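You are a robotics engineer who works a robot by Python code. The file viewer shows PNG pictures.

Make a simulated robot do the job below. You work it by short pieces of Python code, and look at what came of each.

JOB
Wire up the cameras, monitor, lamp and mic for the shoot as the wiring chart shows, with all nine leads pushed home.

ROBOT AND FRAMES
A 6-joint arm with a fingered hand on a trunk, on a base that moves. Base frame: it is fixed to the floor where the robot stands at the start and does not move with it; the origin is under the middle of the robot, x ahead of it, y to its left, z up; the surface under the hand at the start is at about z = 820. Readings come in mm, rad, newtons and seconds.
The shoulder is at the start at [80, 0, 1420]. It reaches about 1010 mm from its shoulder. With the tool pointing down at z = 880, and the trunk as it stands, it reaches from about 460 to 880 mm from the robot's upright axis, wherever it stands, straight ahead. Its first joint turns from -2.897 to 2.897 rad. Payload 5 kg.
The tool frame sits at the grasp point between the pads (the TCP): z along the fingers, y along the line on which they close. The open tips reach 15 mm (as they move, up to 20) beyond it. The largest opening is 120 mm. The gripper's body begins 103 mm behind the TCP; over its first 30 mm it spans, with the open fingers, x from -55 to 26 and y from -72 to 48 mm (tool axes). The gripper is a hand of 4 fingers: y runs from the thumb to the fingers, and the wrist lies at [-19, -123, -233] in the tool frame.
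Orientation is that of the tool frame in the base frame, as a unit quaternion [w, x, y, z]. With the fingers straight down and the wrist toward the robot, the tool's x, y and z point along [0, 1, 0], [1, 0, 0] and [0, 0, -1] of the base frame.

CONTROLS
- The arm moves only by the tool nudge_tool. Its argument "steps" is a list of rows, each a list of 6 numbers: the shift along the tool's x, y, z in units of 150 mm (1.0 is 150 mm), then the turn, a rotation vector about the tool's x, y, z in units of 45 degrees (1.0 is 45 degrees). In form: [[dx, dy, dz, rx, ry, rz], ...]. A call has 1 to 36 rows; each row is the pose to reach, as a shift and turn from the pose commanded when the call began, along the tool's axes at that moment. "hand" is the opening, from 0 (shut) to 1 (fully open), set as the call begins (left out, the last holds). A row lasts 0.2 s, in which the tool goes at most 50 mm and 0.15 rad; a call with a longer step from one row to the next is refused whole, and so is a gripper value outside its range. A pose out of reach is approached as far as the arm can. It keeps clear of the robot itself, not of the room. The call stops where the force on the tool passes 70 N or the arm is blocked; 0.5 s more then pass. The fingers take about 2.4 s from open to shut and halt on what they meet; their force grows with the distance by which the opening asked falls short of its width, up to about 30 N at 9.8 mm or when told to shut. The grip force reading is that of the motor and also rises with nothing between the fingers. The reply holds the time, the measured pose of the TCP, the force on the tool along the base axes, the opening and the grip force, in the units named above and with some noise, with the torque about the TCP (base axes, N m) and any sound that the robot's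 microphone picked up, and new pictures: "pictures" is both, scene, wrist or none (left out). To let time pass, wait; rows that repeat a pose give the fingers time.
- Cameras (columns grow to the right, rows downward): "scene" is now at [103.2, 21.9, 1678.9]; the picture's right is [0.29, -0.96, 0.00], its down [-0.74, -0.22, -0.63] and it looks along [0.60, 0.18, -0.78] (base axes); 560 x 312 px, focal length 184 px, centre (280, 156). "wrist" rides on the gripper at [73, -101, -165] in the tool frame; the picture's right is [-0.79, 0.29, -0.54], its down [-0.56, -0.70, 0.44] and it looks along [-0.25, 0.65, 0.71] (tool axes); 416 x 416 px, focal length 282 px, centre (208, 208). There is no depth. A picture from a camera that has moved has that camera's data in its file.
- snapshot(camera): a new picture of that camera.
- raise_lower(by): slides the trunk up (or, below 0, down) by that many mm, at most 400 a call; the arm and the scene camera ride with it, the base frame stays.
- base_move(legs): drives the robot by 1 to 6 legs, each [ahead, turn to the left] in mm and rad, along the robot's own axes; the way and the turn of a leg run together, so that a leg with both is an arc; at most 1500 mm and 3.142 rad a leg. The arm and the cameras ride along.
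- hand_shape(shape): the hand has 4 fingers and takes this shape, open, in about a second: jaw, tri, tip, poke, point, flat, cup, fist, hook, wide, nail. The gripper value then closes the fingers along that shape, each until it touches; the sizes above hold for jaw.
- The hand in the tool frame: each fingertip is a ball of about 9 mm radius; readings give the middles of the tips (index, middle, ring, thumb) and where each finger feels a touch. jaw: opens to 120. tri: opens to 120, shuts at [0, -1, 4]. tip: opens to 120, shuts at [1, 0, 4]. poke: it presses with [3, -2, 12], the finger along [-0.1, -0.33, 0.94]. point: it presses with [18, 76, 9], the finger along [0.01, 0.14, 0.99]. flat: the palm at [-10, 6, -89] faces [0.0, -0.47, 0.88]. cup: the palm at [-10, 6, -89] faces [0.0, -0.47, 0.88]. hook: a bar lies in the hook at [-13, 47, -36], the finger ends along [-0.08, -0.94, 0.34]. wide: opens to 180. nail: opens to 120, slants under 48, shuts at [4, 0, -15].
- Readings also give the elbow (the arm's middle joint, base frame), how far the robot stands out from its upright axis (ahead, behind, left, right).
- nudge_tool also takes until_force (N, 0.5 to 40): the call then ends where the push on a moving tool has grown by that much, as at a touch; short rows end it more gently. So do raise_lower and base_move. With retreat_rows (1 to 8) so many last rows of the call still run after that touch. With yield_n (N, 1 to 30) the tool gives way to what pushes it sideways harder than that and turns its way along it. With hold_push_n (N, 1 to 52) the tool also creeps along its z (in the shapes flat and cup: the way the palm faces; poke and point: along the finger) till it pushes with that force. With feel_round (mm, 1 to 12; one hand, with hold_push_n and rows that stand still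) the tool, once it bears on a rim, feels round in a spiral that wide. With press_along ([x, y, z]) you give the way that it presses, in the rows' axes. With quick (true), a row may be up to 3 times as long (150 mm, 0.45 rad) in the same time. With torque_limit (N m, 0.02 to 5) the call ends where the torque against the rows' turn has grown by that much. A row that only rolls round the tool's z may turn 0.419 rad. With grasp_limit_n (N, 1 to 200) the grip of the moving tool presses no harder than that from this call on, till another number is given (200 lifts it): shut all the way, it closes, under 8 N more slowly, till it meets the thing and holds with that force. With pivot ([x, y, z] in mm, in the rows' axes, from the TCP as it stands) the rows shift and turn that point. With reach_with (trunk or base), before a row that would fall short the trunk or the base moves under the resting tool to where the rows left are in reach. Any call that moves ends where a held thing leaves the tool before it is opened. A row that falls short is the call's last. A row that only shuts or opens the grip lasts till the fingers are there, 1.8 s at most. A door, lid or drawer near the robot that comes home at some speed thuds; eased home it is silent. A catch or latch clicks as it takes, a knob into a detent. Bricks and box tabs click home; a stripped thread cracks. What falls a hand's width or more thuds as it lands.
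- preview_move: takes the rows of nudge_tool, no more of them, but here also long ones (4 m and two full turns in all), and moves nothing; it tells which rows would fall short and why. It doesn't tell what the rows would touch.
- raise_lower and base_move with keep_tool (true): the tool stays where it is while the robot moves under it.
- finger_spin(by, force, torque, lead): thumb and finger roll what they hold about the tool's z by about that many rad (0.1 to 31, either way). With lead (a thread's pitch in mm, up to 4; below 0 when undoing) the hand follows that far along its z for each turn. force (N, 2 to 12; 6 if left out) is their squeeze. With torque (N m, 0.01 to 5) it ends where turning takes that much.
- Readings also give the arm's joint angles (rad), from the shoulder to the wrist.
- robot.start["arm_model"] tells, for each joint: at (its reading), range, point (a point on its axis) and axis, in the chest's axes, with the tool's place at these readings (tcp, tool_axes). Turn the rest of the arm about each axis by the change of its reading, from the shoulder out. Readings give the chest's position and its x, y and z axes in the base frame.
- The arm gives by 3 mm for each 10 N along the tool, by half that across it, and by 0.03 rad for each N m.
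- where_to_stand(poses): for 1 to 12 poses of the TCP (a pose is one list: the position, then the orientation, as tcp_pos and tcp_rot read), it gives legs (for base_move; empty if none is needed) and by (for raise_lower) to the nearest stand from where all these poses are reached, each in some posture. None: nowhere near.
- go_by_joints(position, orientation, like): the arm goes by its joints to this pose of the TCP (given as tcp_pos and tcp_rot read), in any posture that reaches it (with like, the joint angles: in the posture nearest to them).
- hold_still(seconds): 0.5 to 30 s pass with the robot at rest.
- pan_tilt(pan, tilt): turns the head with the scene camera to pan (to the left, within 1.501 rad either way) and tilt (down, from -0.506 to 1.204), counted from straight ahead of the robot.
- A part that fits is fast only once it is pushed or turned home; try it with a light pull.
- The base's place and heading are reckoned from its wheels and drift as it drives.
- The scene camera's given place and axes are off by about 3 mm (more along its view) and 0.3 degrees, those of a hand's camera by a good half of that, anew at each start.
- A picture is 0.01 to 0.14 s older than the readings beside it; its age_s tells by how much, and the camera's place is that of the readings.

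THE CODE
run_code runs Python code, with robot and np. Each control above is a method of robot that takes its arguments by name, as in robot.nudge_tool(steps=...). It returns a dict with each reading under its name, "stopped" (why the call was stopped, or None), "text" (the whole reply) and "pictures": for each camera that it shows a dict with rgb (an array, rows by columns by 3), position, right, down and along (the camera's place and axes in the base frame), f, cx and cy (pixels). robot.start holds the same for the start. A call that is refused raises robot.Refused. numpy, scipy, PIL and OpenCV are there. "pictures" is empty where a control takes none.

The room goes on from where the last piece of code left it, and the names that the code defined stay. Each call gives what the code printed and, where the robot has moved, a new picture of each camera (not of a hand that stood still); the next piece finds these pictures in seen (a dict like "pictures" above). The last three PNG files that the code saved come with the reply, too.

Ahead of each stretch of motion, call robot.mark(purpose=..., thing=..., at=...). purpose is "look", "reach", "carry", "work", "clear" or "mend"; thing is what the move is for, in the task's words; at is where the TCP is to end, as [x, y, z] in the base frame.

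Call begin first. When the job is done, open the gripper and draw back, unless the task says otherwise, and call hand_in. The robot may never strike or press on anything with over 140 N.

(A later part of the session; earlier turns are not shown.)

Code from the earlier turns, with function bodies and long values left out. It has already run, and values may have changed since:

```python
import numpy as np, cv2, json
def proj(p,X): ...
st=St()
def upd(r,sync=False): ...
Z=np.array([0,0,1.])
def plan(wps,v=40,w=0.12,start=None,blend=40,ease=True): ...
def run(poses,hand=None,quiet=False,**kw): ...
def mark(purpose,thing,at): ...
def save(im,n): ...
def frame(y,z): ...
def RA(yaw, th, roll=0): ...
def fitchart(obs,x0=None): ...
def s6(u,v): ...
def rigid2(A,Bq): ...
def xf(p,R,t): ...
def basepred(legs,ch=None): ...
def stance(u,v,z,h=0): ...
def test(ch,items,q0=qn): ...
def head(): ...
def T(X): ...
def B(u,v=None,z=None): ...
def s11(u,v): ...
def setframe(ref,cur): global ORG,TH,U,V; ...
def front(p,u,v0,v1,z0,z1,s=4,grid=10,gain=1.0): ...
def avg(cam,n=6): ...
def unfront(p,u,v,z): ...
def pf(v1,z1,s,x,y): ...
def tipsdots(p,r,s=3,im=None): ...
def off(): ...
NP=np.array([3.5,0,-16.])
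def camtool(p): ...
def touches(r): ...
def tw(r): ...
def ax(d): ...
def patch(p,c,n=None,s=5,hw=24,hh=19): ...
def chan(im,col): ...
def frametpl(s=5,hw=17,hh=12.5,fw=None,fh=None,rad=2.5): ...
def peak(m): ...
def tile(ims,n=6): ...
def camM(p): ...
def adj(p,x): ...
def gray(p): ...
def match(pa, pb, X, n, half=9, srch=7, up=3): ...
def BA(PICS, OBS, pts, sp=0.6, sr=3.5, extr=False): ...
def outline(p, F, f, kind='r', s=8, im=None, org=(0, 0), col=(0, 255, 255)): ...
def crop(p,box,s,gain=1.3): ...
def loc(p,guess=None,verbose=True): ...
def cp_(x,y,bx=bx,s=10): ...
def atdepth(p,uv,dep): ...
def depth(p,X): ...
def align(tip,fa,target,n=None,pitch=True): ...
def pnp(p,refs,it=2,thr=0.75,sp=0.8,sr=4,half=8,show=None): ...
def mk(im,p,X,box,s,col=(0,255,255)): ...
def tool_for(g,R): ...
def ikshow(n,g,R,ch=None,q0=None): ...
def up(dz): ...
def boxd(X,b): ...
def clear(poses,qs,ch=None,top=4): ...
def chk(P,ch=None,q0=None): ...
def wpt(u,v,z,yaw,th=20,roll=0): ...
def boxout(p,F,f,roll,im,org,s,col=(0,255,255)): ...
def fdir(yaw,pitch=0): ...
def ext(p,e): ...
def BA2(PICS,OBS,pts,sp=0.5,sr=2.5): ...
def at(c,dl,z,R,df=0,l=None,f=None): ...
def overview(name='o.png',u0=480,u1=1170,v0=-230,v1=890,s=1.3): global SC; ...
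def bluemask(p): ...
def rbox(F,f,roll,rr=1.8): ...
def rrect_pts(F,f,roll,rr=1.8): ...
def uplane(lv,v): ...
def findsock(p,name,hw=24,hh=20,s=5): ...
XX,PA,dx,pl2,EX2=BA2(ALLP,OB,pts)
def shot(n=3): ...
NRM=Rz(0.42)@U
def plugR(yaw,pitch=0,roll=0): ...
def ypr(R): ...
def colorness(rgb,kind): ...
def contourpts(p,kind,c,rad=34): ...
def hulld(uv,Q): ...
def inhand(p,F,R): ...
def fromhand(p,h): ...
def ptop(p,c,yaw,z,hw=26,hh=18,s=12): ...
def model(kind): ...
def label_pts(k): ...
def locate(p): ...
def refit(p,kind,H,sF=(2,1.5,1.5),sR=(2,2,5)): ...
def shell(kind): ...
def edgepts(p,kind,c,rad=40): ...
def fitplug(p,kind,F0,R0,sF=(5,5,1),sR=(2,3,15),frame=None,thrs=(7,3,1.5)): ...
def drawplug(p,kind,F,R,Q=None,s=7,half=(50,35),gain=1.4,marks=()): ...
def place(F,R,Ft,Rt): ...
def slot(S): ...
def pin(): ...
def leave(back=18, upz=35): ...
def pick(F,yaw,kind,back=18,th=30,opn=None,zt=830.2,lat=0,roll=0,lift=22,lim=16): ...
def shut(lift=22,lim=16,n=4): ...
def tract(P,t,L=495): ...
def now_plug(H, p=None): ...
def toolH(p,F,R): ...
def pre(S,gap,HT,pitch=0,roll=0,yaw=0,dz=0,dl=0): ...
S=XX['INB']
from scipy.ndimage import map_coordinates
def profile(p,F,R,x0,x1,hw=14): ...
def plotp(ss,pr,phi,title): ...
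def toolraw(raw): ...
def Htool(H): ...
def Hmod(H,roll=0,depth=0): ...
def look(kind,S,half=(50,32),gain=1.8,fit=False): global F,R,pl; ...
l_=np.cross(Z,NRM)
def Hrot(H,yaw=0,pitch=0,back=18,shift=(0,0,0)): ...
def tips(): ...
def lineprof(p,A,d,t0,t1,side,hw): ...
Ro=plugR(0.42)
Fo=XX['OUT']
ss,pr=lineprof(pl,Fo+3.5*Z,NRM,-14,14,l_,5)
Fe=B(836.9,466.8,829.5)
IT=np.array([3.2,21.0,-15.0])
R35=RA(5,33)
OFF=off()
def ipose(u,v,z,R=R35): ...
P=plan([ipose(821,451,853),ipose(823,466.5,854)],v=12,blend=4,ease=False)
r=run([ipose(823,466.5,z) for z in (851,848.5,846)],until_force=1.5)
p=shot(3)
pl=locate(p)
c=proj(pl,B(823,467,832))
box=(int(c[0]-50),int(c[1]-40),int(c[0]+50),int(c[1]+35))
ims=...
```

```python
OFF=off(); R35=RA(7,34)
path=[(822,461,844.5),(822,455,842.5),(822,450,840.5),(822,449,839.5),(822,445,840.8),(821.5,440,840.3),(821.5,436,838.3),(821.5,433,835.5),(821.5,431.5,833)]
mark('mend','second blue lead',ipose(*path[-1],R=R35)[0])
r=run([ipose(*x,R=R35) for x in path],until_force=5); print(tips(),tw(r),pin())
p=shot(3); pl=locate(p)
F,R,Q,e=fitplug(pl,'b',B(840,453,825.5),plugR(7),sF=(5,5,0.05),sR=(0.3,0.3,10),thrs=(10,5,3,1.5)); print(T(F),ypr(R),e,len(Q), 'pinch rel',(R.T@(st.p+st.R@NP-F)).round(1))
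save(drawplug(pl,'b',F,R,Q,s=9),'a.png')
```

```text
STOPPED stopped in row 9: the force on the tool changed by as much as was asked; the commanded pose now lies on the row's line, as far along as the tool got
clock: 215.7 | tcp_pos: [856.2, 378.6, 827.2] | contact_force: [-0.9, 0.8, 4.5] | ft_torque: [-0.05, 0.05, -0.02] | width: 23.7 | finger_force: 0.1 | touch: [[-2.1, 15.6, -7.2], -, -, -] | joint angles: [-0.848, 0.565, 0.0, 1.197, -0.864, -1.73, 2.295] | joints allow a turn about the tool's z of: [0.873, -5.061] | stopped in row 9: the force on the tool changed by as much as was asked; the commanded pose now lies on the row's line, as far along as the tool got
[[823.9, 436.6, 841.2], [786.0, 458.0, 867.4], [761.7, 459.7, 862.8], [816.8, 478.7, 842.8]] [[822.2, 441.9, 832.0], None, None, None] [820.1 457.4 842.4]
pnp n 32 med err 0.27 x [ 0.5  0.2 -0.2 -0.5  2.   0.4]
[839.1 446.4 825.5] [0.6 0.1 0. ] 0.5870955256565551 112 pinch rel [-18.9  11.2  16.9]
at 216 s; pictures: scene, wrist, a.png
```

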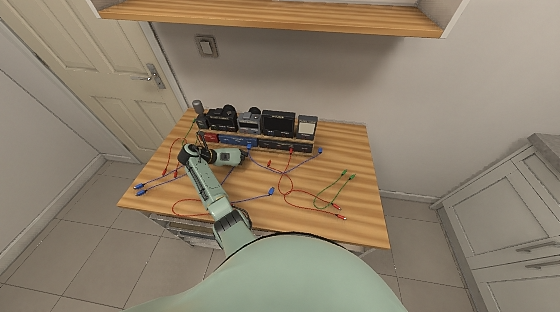

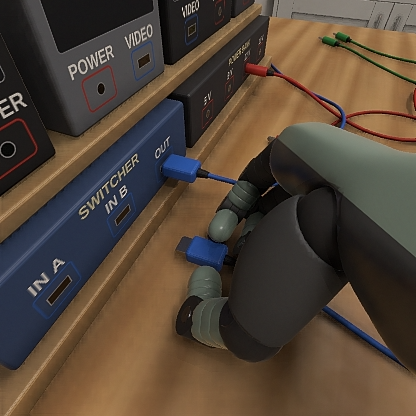

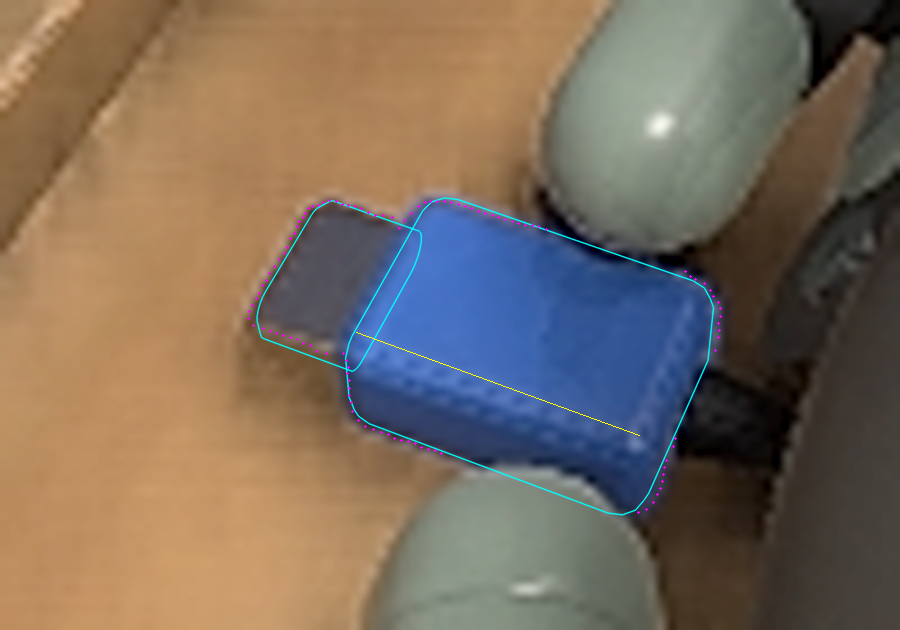

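```python
BL_=27.6; BT=11.6
c0=st.cp.copy(); R0=st.cR.copy(); g0=pin(); Rn=RA(2,34)
def rel(u,v,z,R): return (c0+R0@NP+(B(u,v,z)-B(*g0))-R@NP,R)
r=run([rel(820.5,457.4,845,R0),rel(820.5,451,844.5,R0),rel(821,447,842,Rn),rel(821,446.5,837,Rn),rel(821,446.5,834.3,Rn)],until_force=5); print(tips(),tw(r),pin())
p=shot(3); pl=locate(p)
F,R,Q,e=fitplug(pl,'b',B(839,446,825.8),plugR(1),sF=(5,5,0.05),sR=(0.3,0.3,10),thrs=(10,5,3,1.5)); print(T(F),ypr(R),e,len(Q), 'pinch rel',(R.T@(st.p+st.R@NP-F)).round(1))
save(drawplug(pl,'b',F,R,Q,s=9),'a.png')
```

```text
clock: 217.2 | tcp_pos: [855.4, 366.7, 818.6] | contact_force: [-0.3, -0.5, 0.4] | ft_torque: [0.02, 0.0, 0.0] | width: 25.3 | finger_force: 0.1 | joint angles: [-0.836, 0.579, 0.0, 1.147, -0.86, -1.749, 2.363] | joints allow a turn about the tool's z of: [0.698, -5.061]
[[822.4, 425.4, 833.4], [786.5, 448.7, 858.8], [762.3, 452.2, 854.3], [818.6, 467.3, 834.2]] [] [820.4 445.9 833.8]
pnp n 29 med err 0.28 x [ 0.4 -1.8  0.9 -2.5 -0.4  1. ]
[839.6 445.9 825.8] [-1.8  0.1  0. ] 0.4375657695255985 126 pinch rel [-19.2  -0.7   8. ]
at 217 s; pictures: scene, wrist, a.png
```

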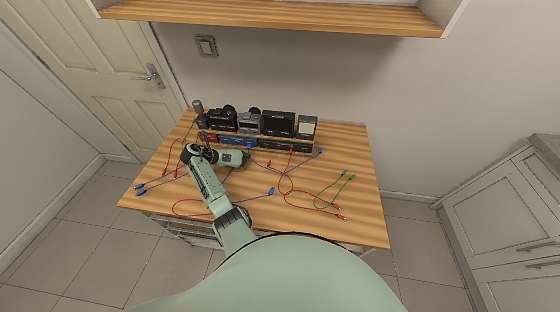

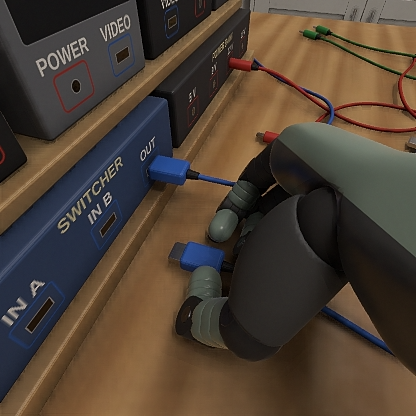

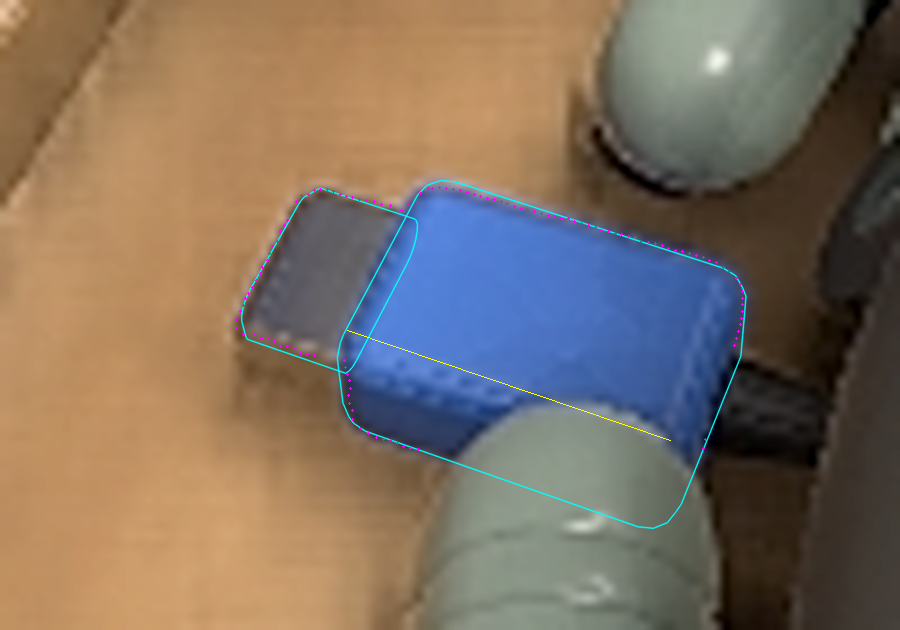

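```python
Fa,Ra,pa=F,R,pl
im0=plotp(*profile(pl,F,R,-8,-3.5),'flat, free')
r=run([(st.cp,st.cR)]*3,hand=0,grasp_limit_n=16); print(tips(),tw(r),pin())
p=shot(4); pl=locate(p)
F,R,Q,e=fitplug(pl,'b',Fa,Ra,sF=(3,3,0.05),sR=(0.3,0.3,10)); print(T(F),ypr(R),e,len(Q), 'pinch rel',(R.T@(st.p+st.R@NP-F)).round(1))
save(drawplug(pl,'b',F,R,Q,s=9),'a.png'); save(tile([im0,plotp(*profile(pl,F,R,-8,-3.5),'gripped')],1),'b.png')
```

```text
clock: 218.9 | tcp_pos: [855.3, 366.8, 818.9] | contact_force: [0.0, 0.8, 0.0] | mean force: [0.13, 0.26, 0.2] | ft_torque: [-0.03, 0.03, 0.0] | width: 12.9 | finger_force: 15.8 | touch: [[0.8, 8.1, -9.6], -, -, [1.1, -12.0, -13.2]] | joint angles: [-0.836, 0.581, 0.0, 1.147, -0.86, -1.751, 2.361] | joints allow a turn about the tool's z of: [0.698, -5.061]
[[823.8, 431.2, 833.0], [779.1, 448.5, 869.5], [756.9, 450.6, 862.9], [819.0, 464.6, 834.4]] [[822.0, 437.9, 827.3], None, None, [819.4, 457.9, 830.5]] [820.3 446.  834.1]
pnp n 29 med err 0.29 x [ 0.2 -1.5  0.5 -2.4  0.4  1. ]
[839.1 445.4 825.8] [-1.   0.2  0.1] 0.5013215988498313 101 pinch rel [-18.7   0.2   8.4]
at 219 s; pictures: scene, wrist, a.png, b.png
```

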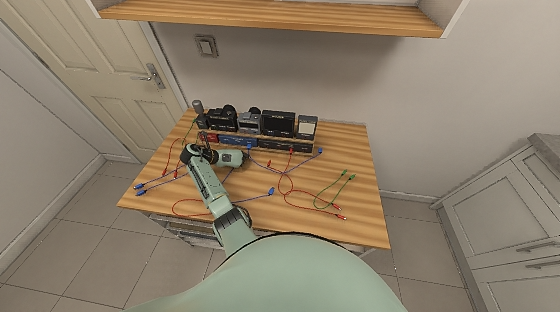

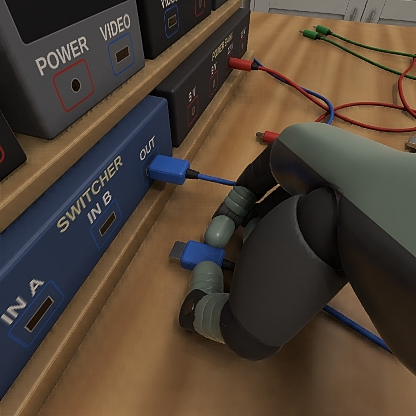

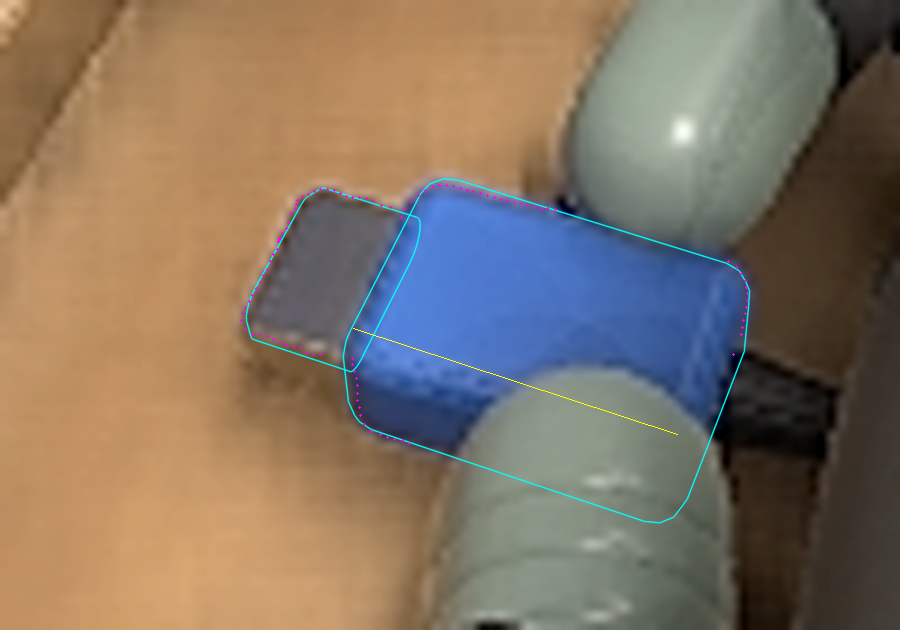

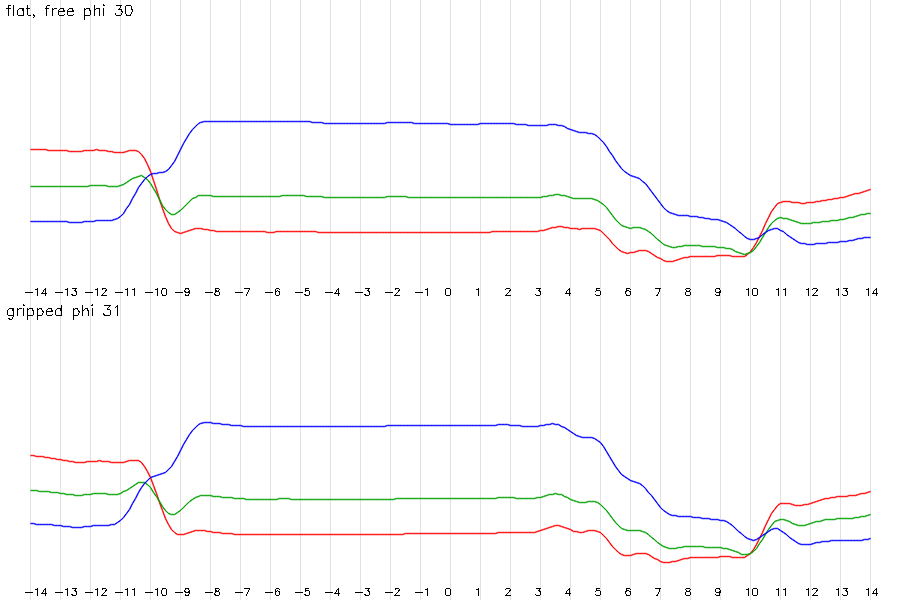

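```python
F=F+0.3*R[:,1]; R=plugR(ypr(R)[0]); H=inhand(pl,F,R)
t1=place(F,R,F+14*Z,R); t2=place(F,R,S-24*NRM-2*Z,plugR(0.42)); t3=place(F,R,S-12.5*NRM,plugR(0.42))
P=plan([t1,t2,t3],v=14,blend=6); chk(P)
mark('carry','second blue lead to SWITCHER IN B',P[-1][0])
r=run(P,hand=0); look('b',S)
save(tile([plotp(*profile(pl,F,R,-8,-3.5),'body'),plotp(*profile(pl,F,R,3,7),'shell')],1),'b.png')
```

```text
n 5 worst 0.0 qend [-0.82, 0.68, 0.0, 1.07, -0.86, -1.73, 2.33] maxstep 0.04
clear [('ring', 'table', 9, 0), ('ringp', 'table', 12, 0), ('thk', 'table', 17, 0), ('dip', 'table', 20, 0)]
clock: 220.4 | tcp_pos: [887.0, 377.8, 849.2] | contact_force: [0.1, 0.1, 0.1] | ft_torque: [-0.04, 0.0, -0.02] | width: 12.2 | finger_force: 15.6 | touch: [[1.0, 8.1, -9.8], -, -, [0.9, -10.6, -12.9]] | joint angles: [-0.817, 0.67, 0.0, 1.075, -0.86, -1.731, 2.32] | joints allow a turn about the tool's z of: [0.698, -5.061]
pnp n 36 med err 0.27 x [ 0.7 -0.3 -0.5  1.3  4.7 -0.7]
plug [869.4 458.9 855.8] [ 0.2 -0.3 -0.1] to go: along 13.4 left 1.6 up 1.5
at 220 s; pictures: scene, wrist, a.png, b.png
```

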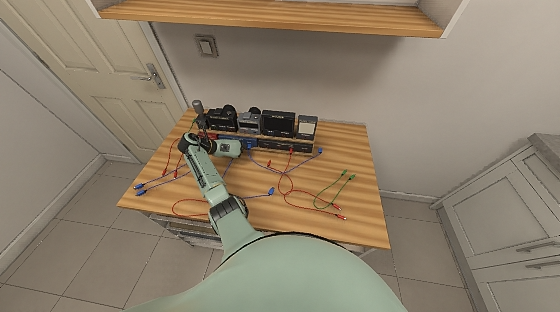

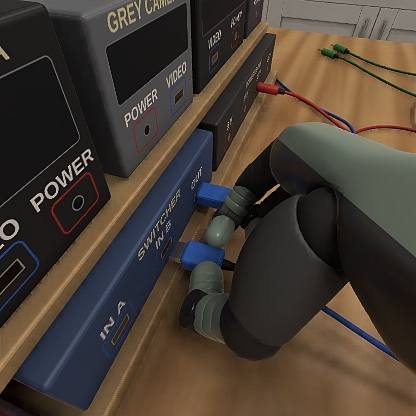

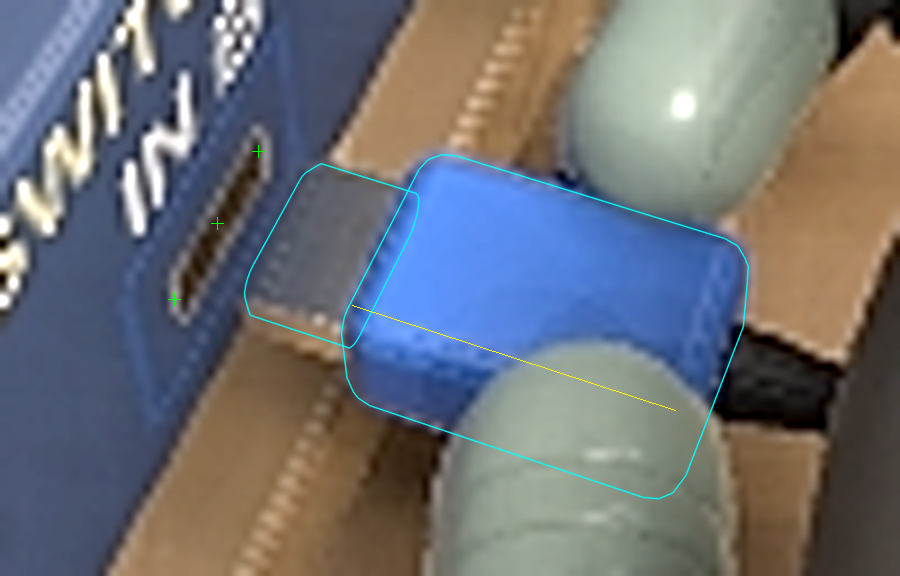

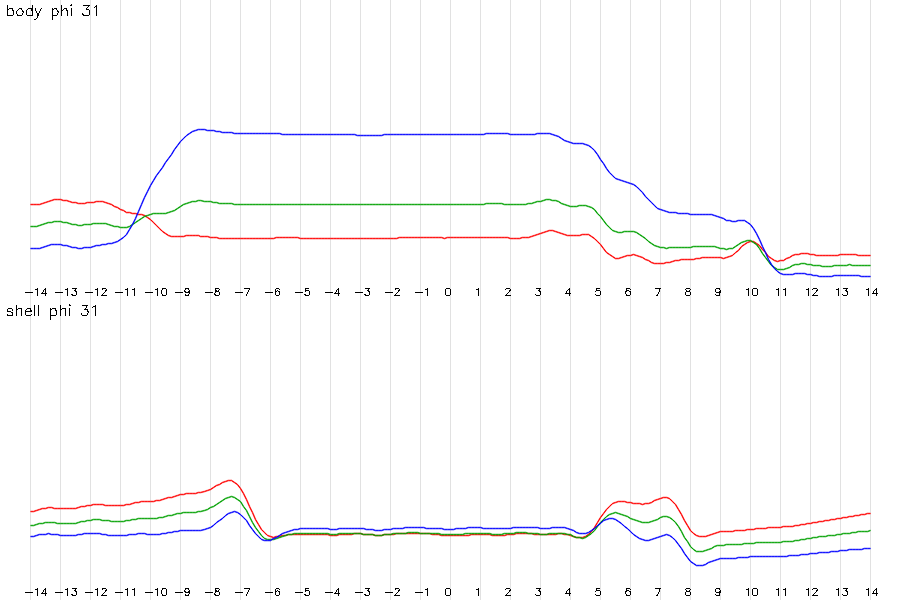

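```python
mark('work','second blue lead into SWITCHER IN B',st.p+13*NRM)
c0=st.cp+1.1*l_+1.4*Z
r=run([(c0+d*NRM,st.cR) for d in (1,2.5,4,5.5,7,8.5,10)],hand=0,until_force=3)
look('b',S)
```

```text
STOPPED stopped in row 7: the force on the tool changed by as much as was asked; the commanded pose now lies on the row's line, as far along as the tool got
clock: 222.2 | tcp_pos: [891.5, 377.8, 850.4] | contact_force: [-0.5, -0.3, -1.1] | ft_torque: [-0.01, -0.05, -0.02] | width: 12.1 | finger_force: 15.5 | touch: [[0.8, 8.7, -10.0], -, -, [0.0, -11.7, -12.4]] | joint angles: [-0.813, 0.686, 0.0, 1.051, -0.859, -1.723, 2.323] | joints allow a turn about the tool's z of: [0.698, -5.061] | stopped in row 7: the force on the tool changed by as much as was asked; the commanded pose now lies on the row's line, as far along as the tool got
pnp n 37 med err 0.25 x [ 1.4 -1.4  1.  -0.3  2.6  0.4]
plug [874.5 461.1 857.7] [ 0.3 -0.2  0. ] to go: along 8.2 left -0.6 up -0.4
at 222 s; pictures: scene, wrist, a.png
```

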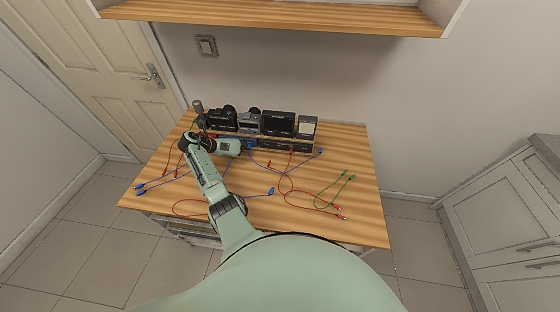

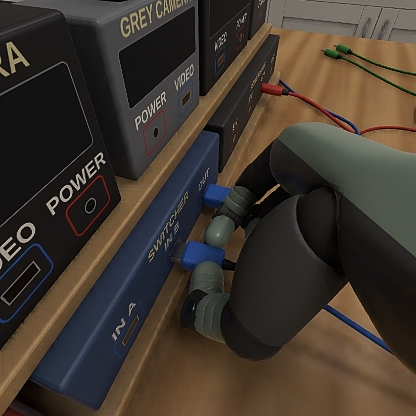

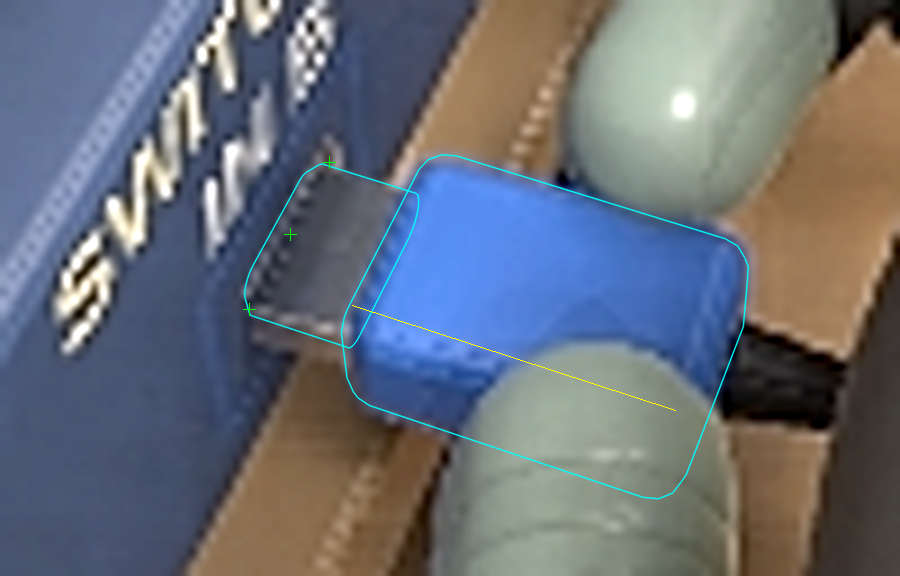

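```python
c0=st.cp-1.6*l_
r=run([(c0+d*NRM,st.cR) for d in (-0.7,-0.7,0.5,2,3.5,5,6.5)],hand=0,until_force=3.5)
look('b',S)
```

```text
STOPPED stopped in row 5: the force on the tool changed by as much as was asked; the commanded pose now lies on the row's line, as far along as the tool got
clock: 223.7 | tcp_pos: [892.9, 376.8, 849.5] | contact_force: [-0.5, 0.0, 0.1] | ft_torque: [0.0, 0.0, -0.02] | width: 12.1 | finger_force: 15.3 | touch: [[2.5, 8.0, -11.2], -, -, [-0.2, -10.8, -13.5]] | joint angles: [-0.81, 0.686, 0.0, 1.052, -0.859, -1.721, 2.321] | joints allow a turn about the tool's z of: [0.698, -5.061] | stopped in row 5: the force on the tool changed by as much as was asked; the commanded pose now lies on the row's line, as far along as the tool got
pnp n 38 med err 0.29 x [-0.1 -0.9  0.2 -0.5  4.4  0.4]
plug [875.3 459.8 857.9] [ 0.3 -0.2 -0. ] to go: along 7.4 left 0.7 up -0.7
at 224 s; pictures: scene, wrist, a.png
```

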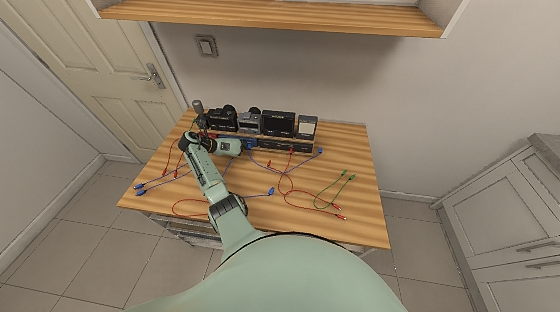

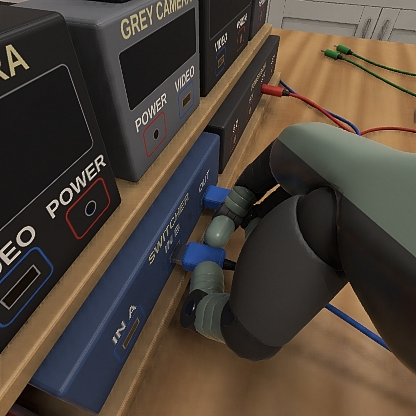

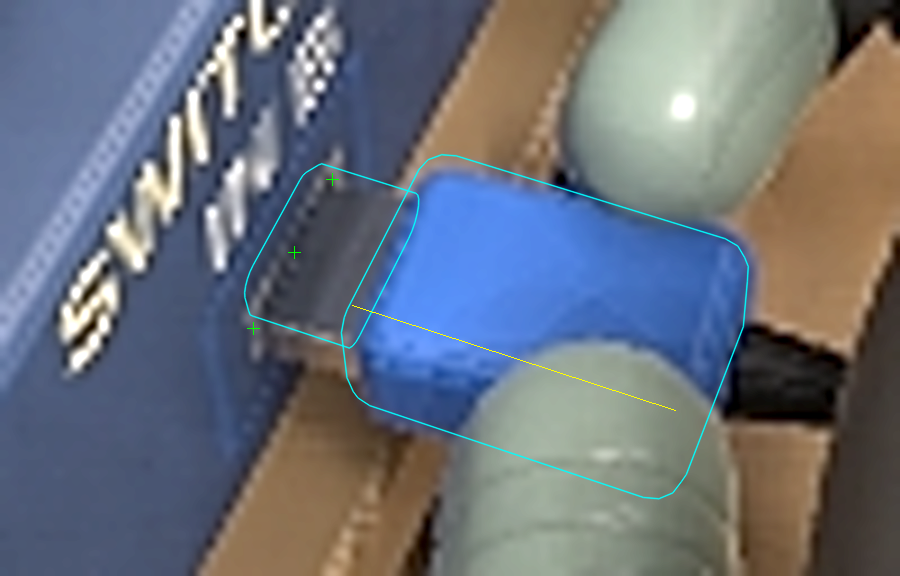

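```python
pl=locate(shot(10)); print(T(pl['position']))
c=proj(pl,S); box=(int(c[0]-16),int(c[1]-17),int(c[0]+24),int(c[1]+17))
im1=crop(pl,box,20,2.3)
for dv,dz in ((7.5,2.65),(-7.5,2.65),(7.5,-2.65),(-7.5,-2.65)): mk(im1,pl,S+dv*l_+dz*Z,box,20,(0,255,0))
save(im1,'a.png')
# line fits of the plug's inner edges
def edge_angle(p,A,d,n,t0,t1,w=2.5,ch=(0,0,1),sign=1):
    ts=np.linspace(t0,t1,14); ss=np.linspace(-w,w,51); g=p['rgb'].astype(float)@np.array(ch,float); out=[]
    for t in ts:
        uv=proj(p,A+t*d+ss[:,None]*n); pr=map_coordinates(g,[uv[:,1]-.5,uv[:,0]-.5],order=3); gr=np.clip(sign*np.gradient(pr),0,None)**2; out.append((gr*ss).sum()/gr.sum())
    k=np.polyfit(ts,out,1); return round(np.degrees(np.arctan(k[0])),1),round(np.polyval(k,(t0+t1)/2),2)
for nm,pp,(Fx,Rx) in (('flat',pa,(Fa,Ra)),('now',pl,fromhand(pl,H))):
    print(nm,'front',edge_angle(pp,Fx-1*Rx[:,0]+4*Rx[:,2],Rx[:,1],Rx[:,0],-5,5,3,(-1,0,1),-1),'rear',edge_angle(pp,Fx-27.5*Rx[:,0]+4*Rx[:,2],Rx[:,1],Rx[:,0],-6,2,3,(-.5,0,1),1),
      'right',edge_angle(pp,Fx-9.5*Rx[:,1]+3*Rx[:,2],Rx[:,0],Rx[:,1],-12,-3,3,(-1,0,1),1),'ridge',edge_angle(pp,Fx+9.5*Rx[:,1]+4.5*Rx[:,2],Rx[:,0],Rx[:,1],-11,-3,3,(0,0,1),-1))
```

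```text
pnp n 38 med err 0.29 x [-0.1 -0.9  0.2 -0.5  4.3  0.4]
[ 822.1  559.1 1025.9]
flat front (np.float64(-3.4), np.float64(0.72)) rear (np.float64(-2.0), np.float64(-0.27)) right (np.float64(2.3), np.float64(-0.29)) ridge (np.float64(8.9), np.float64(-0.24))
now front (np.float64(-4.5), np.float64(-0.34)) rear (np.float64(-2.6), np.float64(-1.01)) right (np.float64(4.7), np.float64(0.2)) ridge (np.float64(10.1), np.float64(0.25))
at 224 s; pictures: a.png
```

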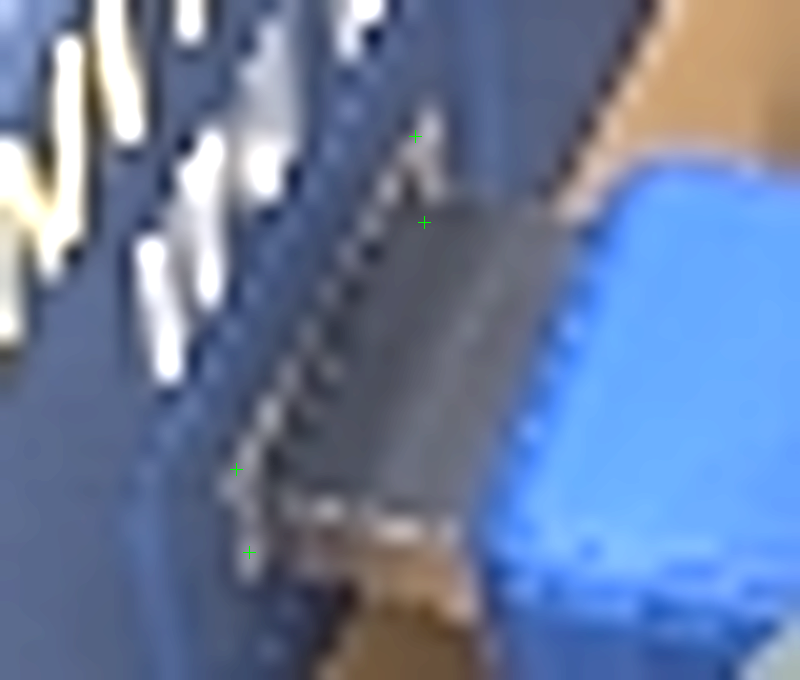

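```python
H=Hrot(H,1.5,-1.5,shift=(-0.8,0.5,0))
def zoom(S,kind='b',name='b.png',s=20):
    c=proj(pl,S); box=(int(c[0]-14),int(c[1]-17),int(c[0]+26),int(c[1]+17)); im1=crop(pl,box,s,2.3)
    if kind=='b':
        for dv,dz in ((7.5,2.65),(-7.5,2.65),(7.5,-2.65),(-7.5,-2.65)): mk(im1,pl,S+dv*l_+dz*Z,box,s,(0,255,0))
    else: mk(im1,pl,S,box,s,(0,255,0))
    save(im1,name)
c0=st.cp.copy()
r=run([(c0-2*NRM,st.cR),(c0-2*NRM-1.0*l_+0.8*Z,st.cR)],hand=0)
look('b',S); zoom(S)
```

```text
clock: 224.4 | tcp_pos: [889.5, 376.3, 851.7] | contact_force: [0.3, -0.4, -0.1] | ft_torque: [0.04, 0.02, 0.03] | width: 11.7 | finger_force: 16.5 | touch: [[2.2, 8.0, -11.1], -, -, [-0.7, -10.7, -14.3]] | joint angles: [-0.812, 0.677, 0.0, 1.072, -0.86, -1.73, 2.313] | joints allow a turn about the tool's z of: [0.698, -5.061]
pnp n 38 med err 0.3 x [ 0.4 -0.7  0.8  0.4  2.3 -0.4]
plug [872.1 460.1 858.5] [ 1.8 -1.7 -0. ] to go: along 10.6 left 0.3 up -1.3
at 224 s; pictures: scene, wrist, a.png, b.png
```

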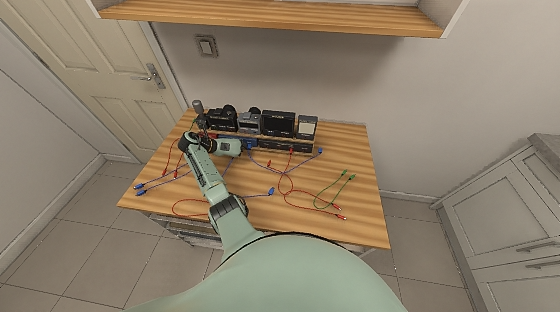

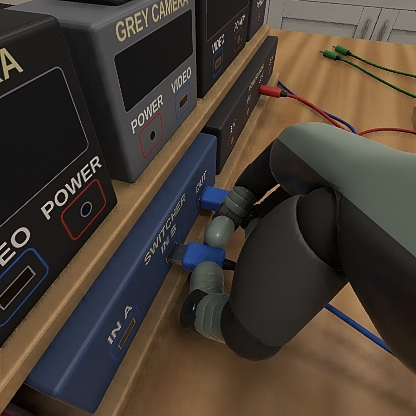

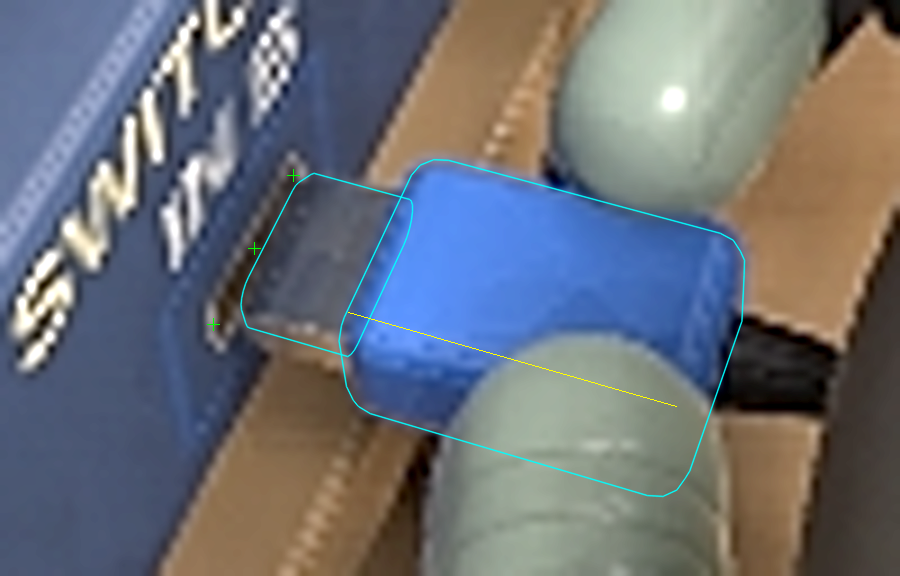

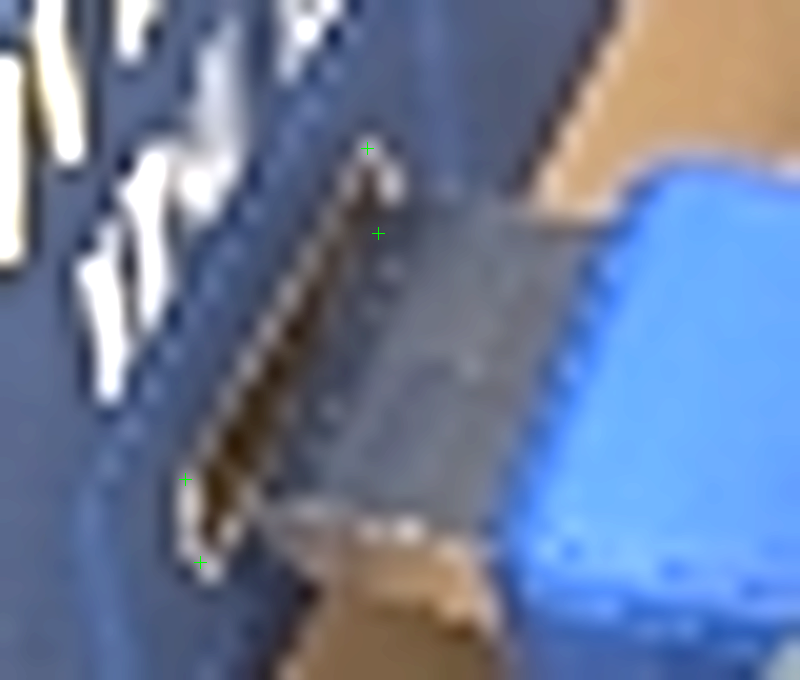

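```python
c0=st.cp.copy()
r=run([(c0+d*NRM,st.cR) for d in (1.5,3,4.5,6,7.5,9)],hand=0,until_force=4)
look('b',S); zoom(S)
```

```text
STOPPED stopped in row 5: the force on the tool changed by as much as was asked; the commanded pose now lies on the row's line, as far along as the tool got
clock: 225.9 | tcp_pos: [893.8, 376.2, 851.1] | contact_force: [-1.8, 0.0, -0.7] | ft_torque: [-0.02, -0.02, 0.02] | width: 11.8 | finger_force: 16.3 | touch: [[1.9, 8.2, -11.4], -, -, [0.1, -11.4, -12.9]] | joint angles: [-0.808, 0.686, 0.0, 1.054, -0.859, -1.721, 2.318] | joints allow a turn about the tool's z of: [0.698, -5.061] | stopped in row 5: the force on the tool changed by as much as was asked; the commanded pose now lies on the row's line, as far along as the tool got
pnp n 37 med err 0.31 x [ 0.  -0.7  0.9 -0.6  1.6 -0.4]
plug [875.4 459.8 858.2] [ 1.8 -1.7 -0. ] to go: along 7.4 left 0.7 up -0.9
at 226 s; pictures: scene, wrist, a.png, b.png
```

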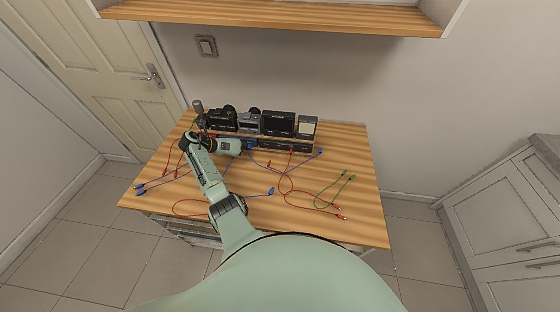

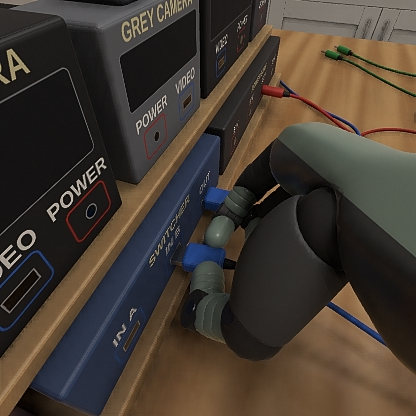

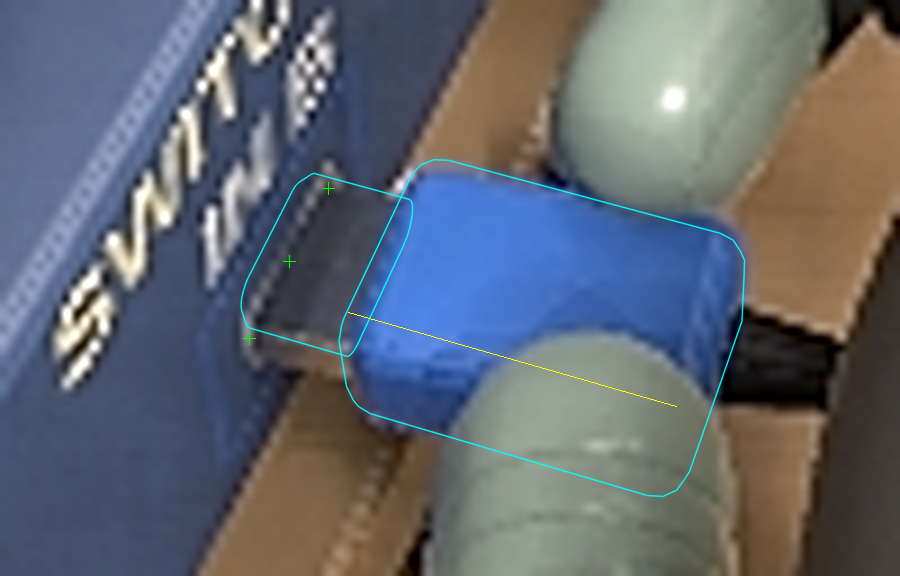

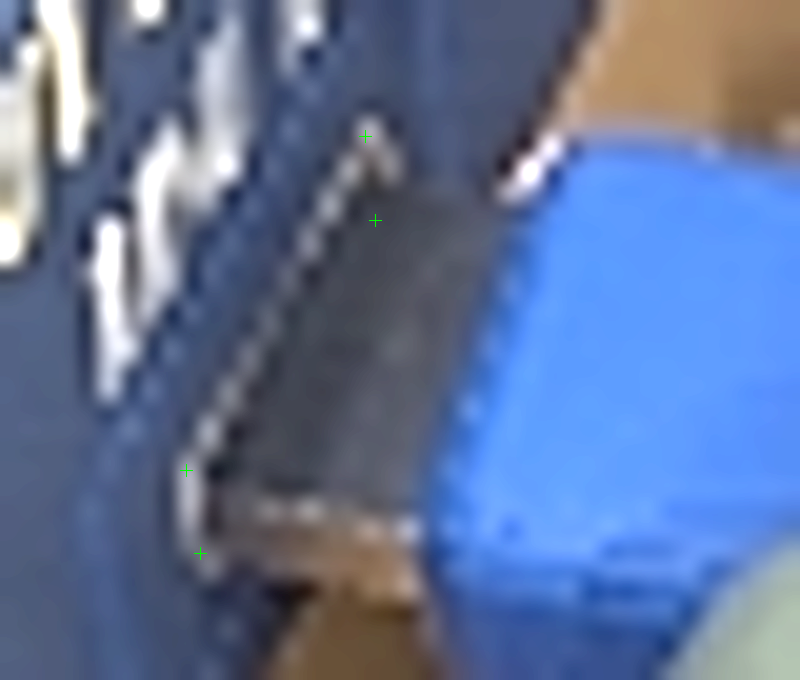

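```python
r=run([(st.cp+0.5*Z,st.cR)]*5,hand=0,grasp_limit_n=200,hold_push_n=10,press_along=ax(NRM))
look('b',S); zoom(S)
```

```text
clock: 227.1 | tcp_pos: [895.1, 375.4, 853.2] | contact_force: [-8.2, -1.1, 1.0] | mean force: [-6.63, -1.2, 0.37] | ft_torque: [0.02, -0.09, 0.03] | width: 10.8 | finger_force: 29.7 | touch: [[0.6, 8.9, -7.1], -, -, [-2.9, -10.3, -9.9]] | joint angles: [-0.805, 0.691, 0.0, 1.044, -0.859, -1.717, 2.32] | joints allow a turn about the tool's z of: [0.698, -5.061]
pnp n 36 med err 0.37 x [-0.  -0.8  1.5  1.4  4.2 -1.2]
plug [876.9 459.2 859.2] [ 1.7 -1.7 -0.1] to go: along 5.8 left 1.3 up -2.0
at 227 s; pictures: scene, wrist, a.png, b.png
```

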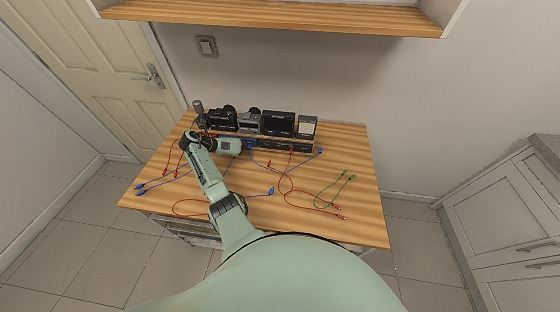

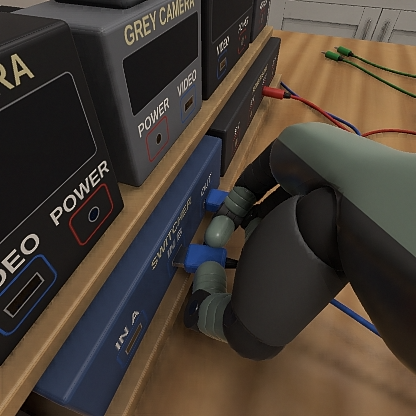

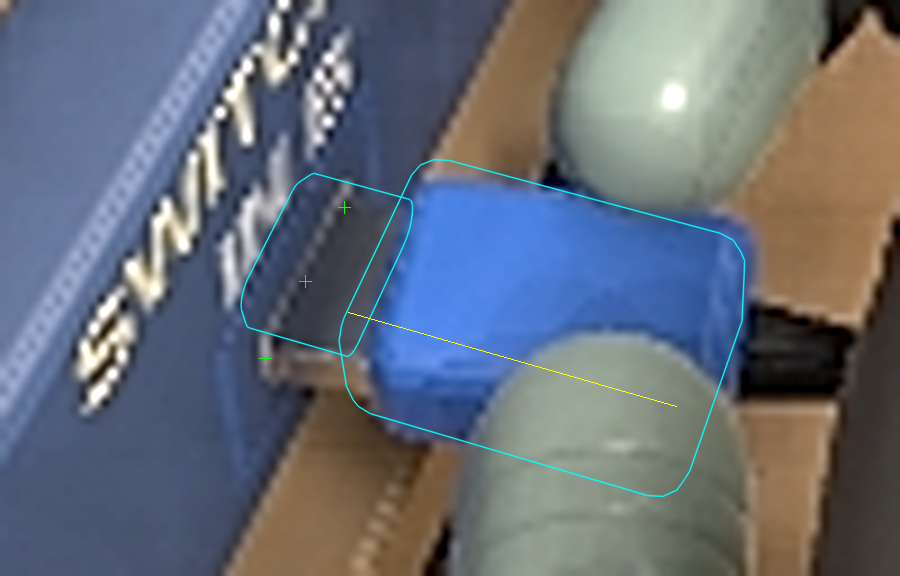

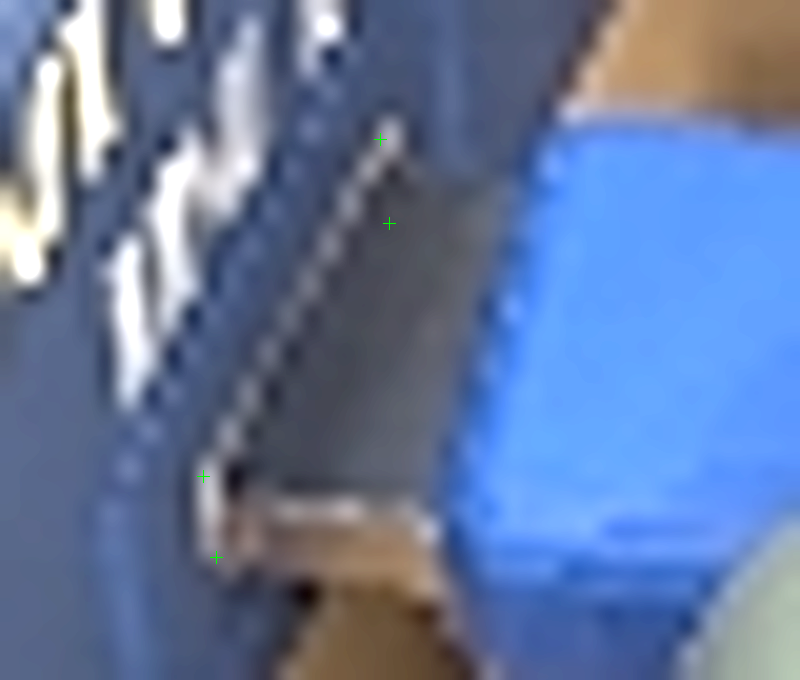

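```python
c0=st.cp.copy()
r=run([(c0-2.5*NRM,st.cR),(c0-4.5*NRM,st.cR)],hand=0,grasp_limit_n=20)
look('b',S); zoom(S)
def angles(pp,Fx,Rx):
    a=[edge_angle(pp,Fx-1*Rx[:,0]+4*Rx[:,2],Rx[:,1],Rx[:,0],-5,5,3,(-1,0,1),-1),edge_angle(pp,Fx-27.5*Rx[:,0]+4*Rx[:,2],Rx[:,1],Rx[:,0],-6,2,3,(-.5,0,1),1),edge_angle(pp,Fx-9.5*Rx[:,1]+3*Rx[:,2],Rx[:,0],Rx[:,1],-12,-3,3,(-1,0,1),1),edge_angle(pp,Fx+9.5*Rx[:,1]+4.5*Rx[:,2],Rx[:,0],Rx[:,1],-9,-3,3,(0,0,1),-1)]
    return np.array(a,float)
A0=angles(pa,Fa,Ra); print((angles(pl,F,R)-A0).round(1).tolist())
```

```text
clock: 227.9 | tcp_pos: [892.6, 374.3, 851.5] | contact_force: [-1.9, -1.6, -0.1] | ft_torque: [0.02, -0.03, -0.03] | width: 10.4 | finger_force: 20.9 | touch: [[14.0, 6.6, -5.6], -, -, [7.0, -9.7, -9.6]] | joint angles: [-0.808, 0.682, 0.0, 1.059, -0.86, -1.724, 2.32] | joints allow a turn about the tool's z of: [0.698, -5.061]
pnp n 22 med err 0.6 x [ 1.9 -0.   0.8 -3.3  6.1 -3.6]
plug [875.6 460.1 858.1] [ 1.5 -1.9 -0.1] to go: along 7.1 left 0.4 up -0.8
[[7.3, -1.5], [-12.6, 0.5], [-3.0, 1.6], [-3.2, 0.8]]
at 228 s; pictures: scene, wrist, a.png, b.png
```

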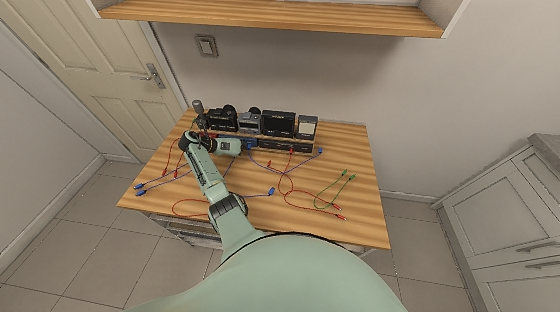

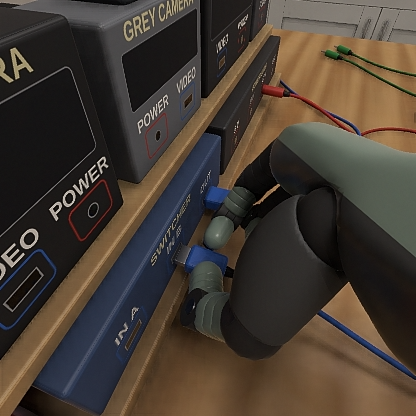

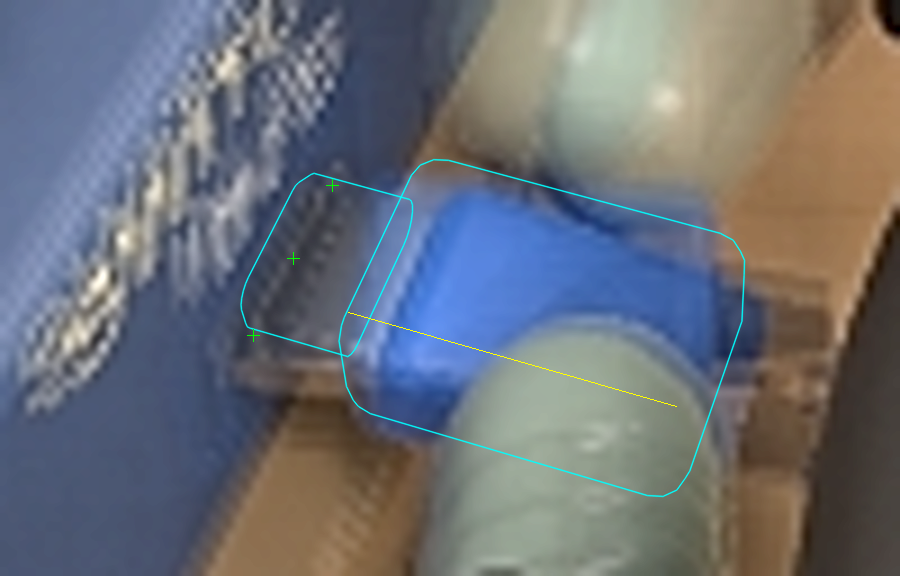

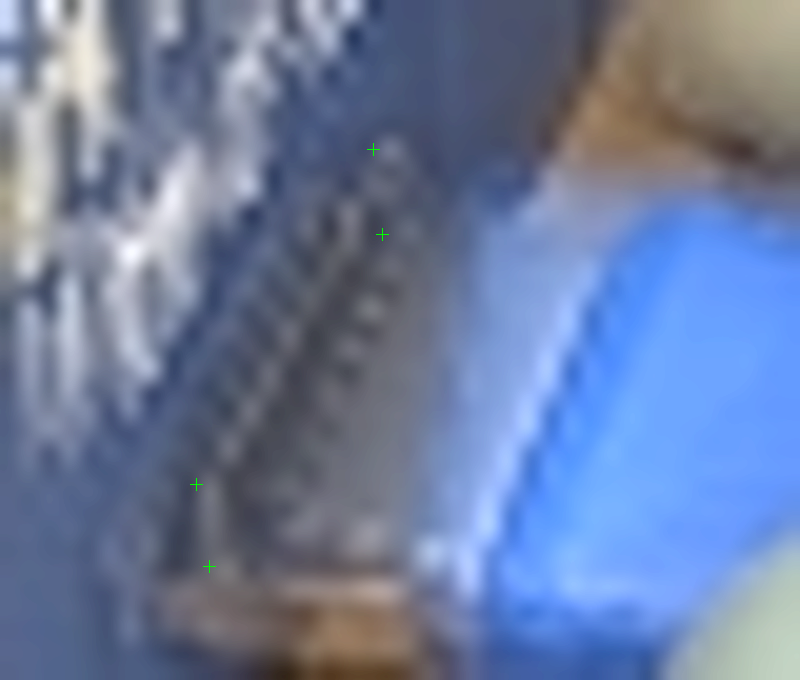

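```python
r=robot.hold_still(seconds=0.5); upd(r); print(r['text']); look('b',S); zoom(S); save(crop(pl,(120,170,280,330),5,1.6),'c.png')
```

```text
clock: 228.8
tcp_pos: [895.0, 376.8, 851.0]
tcp_rot: [0.005, 0.956, -0.012, 0.291]
contact_force: [-0.1, 0.4, -0.5]
mean force: [0.24, -0.01, 0.1]
ft_torque: [0.0, 0.03, 0.01]
width: 8.8
finger_force: 19.8
shape: nail
fingertips: [[4.1, 14.0, -14.5], [-11.2, -2.2, -70.2], [-32.5, -4.7, -77.9], [2.0, -18.4, -16.7]]
touch: [[-1.2, 7.6, -5.4], -, -, [-2.7, -11.4, -5.5]]
joint angles: [-0.808, 0.686, 0.0, 1.052, -0.859, -1.721, 2.318]
elbow: [481.6, 292.8, 1017.7]
trunk travel left (down, up): [-584.0, 256.0]
robot x, y, heading: [172.6, 130.0, -0.144]
stands out: [686.0, 296.0, 522.0, 338.0]
chest position: [175.0, 126.5, 1305.4]
chest axes: [[0.9894, -0.1455, 0.0], [0.1455, 0.9894, 0.0], [0.0, 0.0, 1.0]]
head pan, tilt: [0.201, 0.901]
pnp n 38 med err 0.29 x [ 0.9 -0.6  0.9 -1.1  2.4 -0.7]
plug [875.4 460.4 858.5] [ 1.8 -1.7 -0. ] to go: along 7.3 left 0.1 up -1.2
at 229 s; pictures: scene, wrist, a.png, b.png, c.png
```

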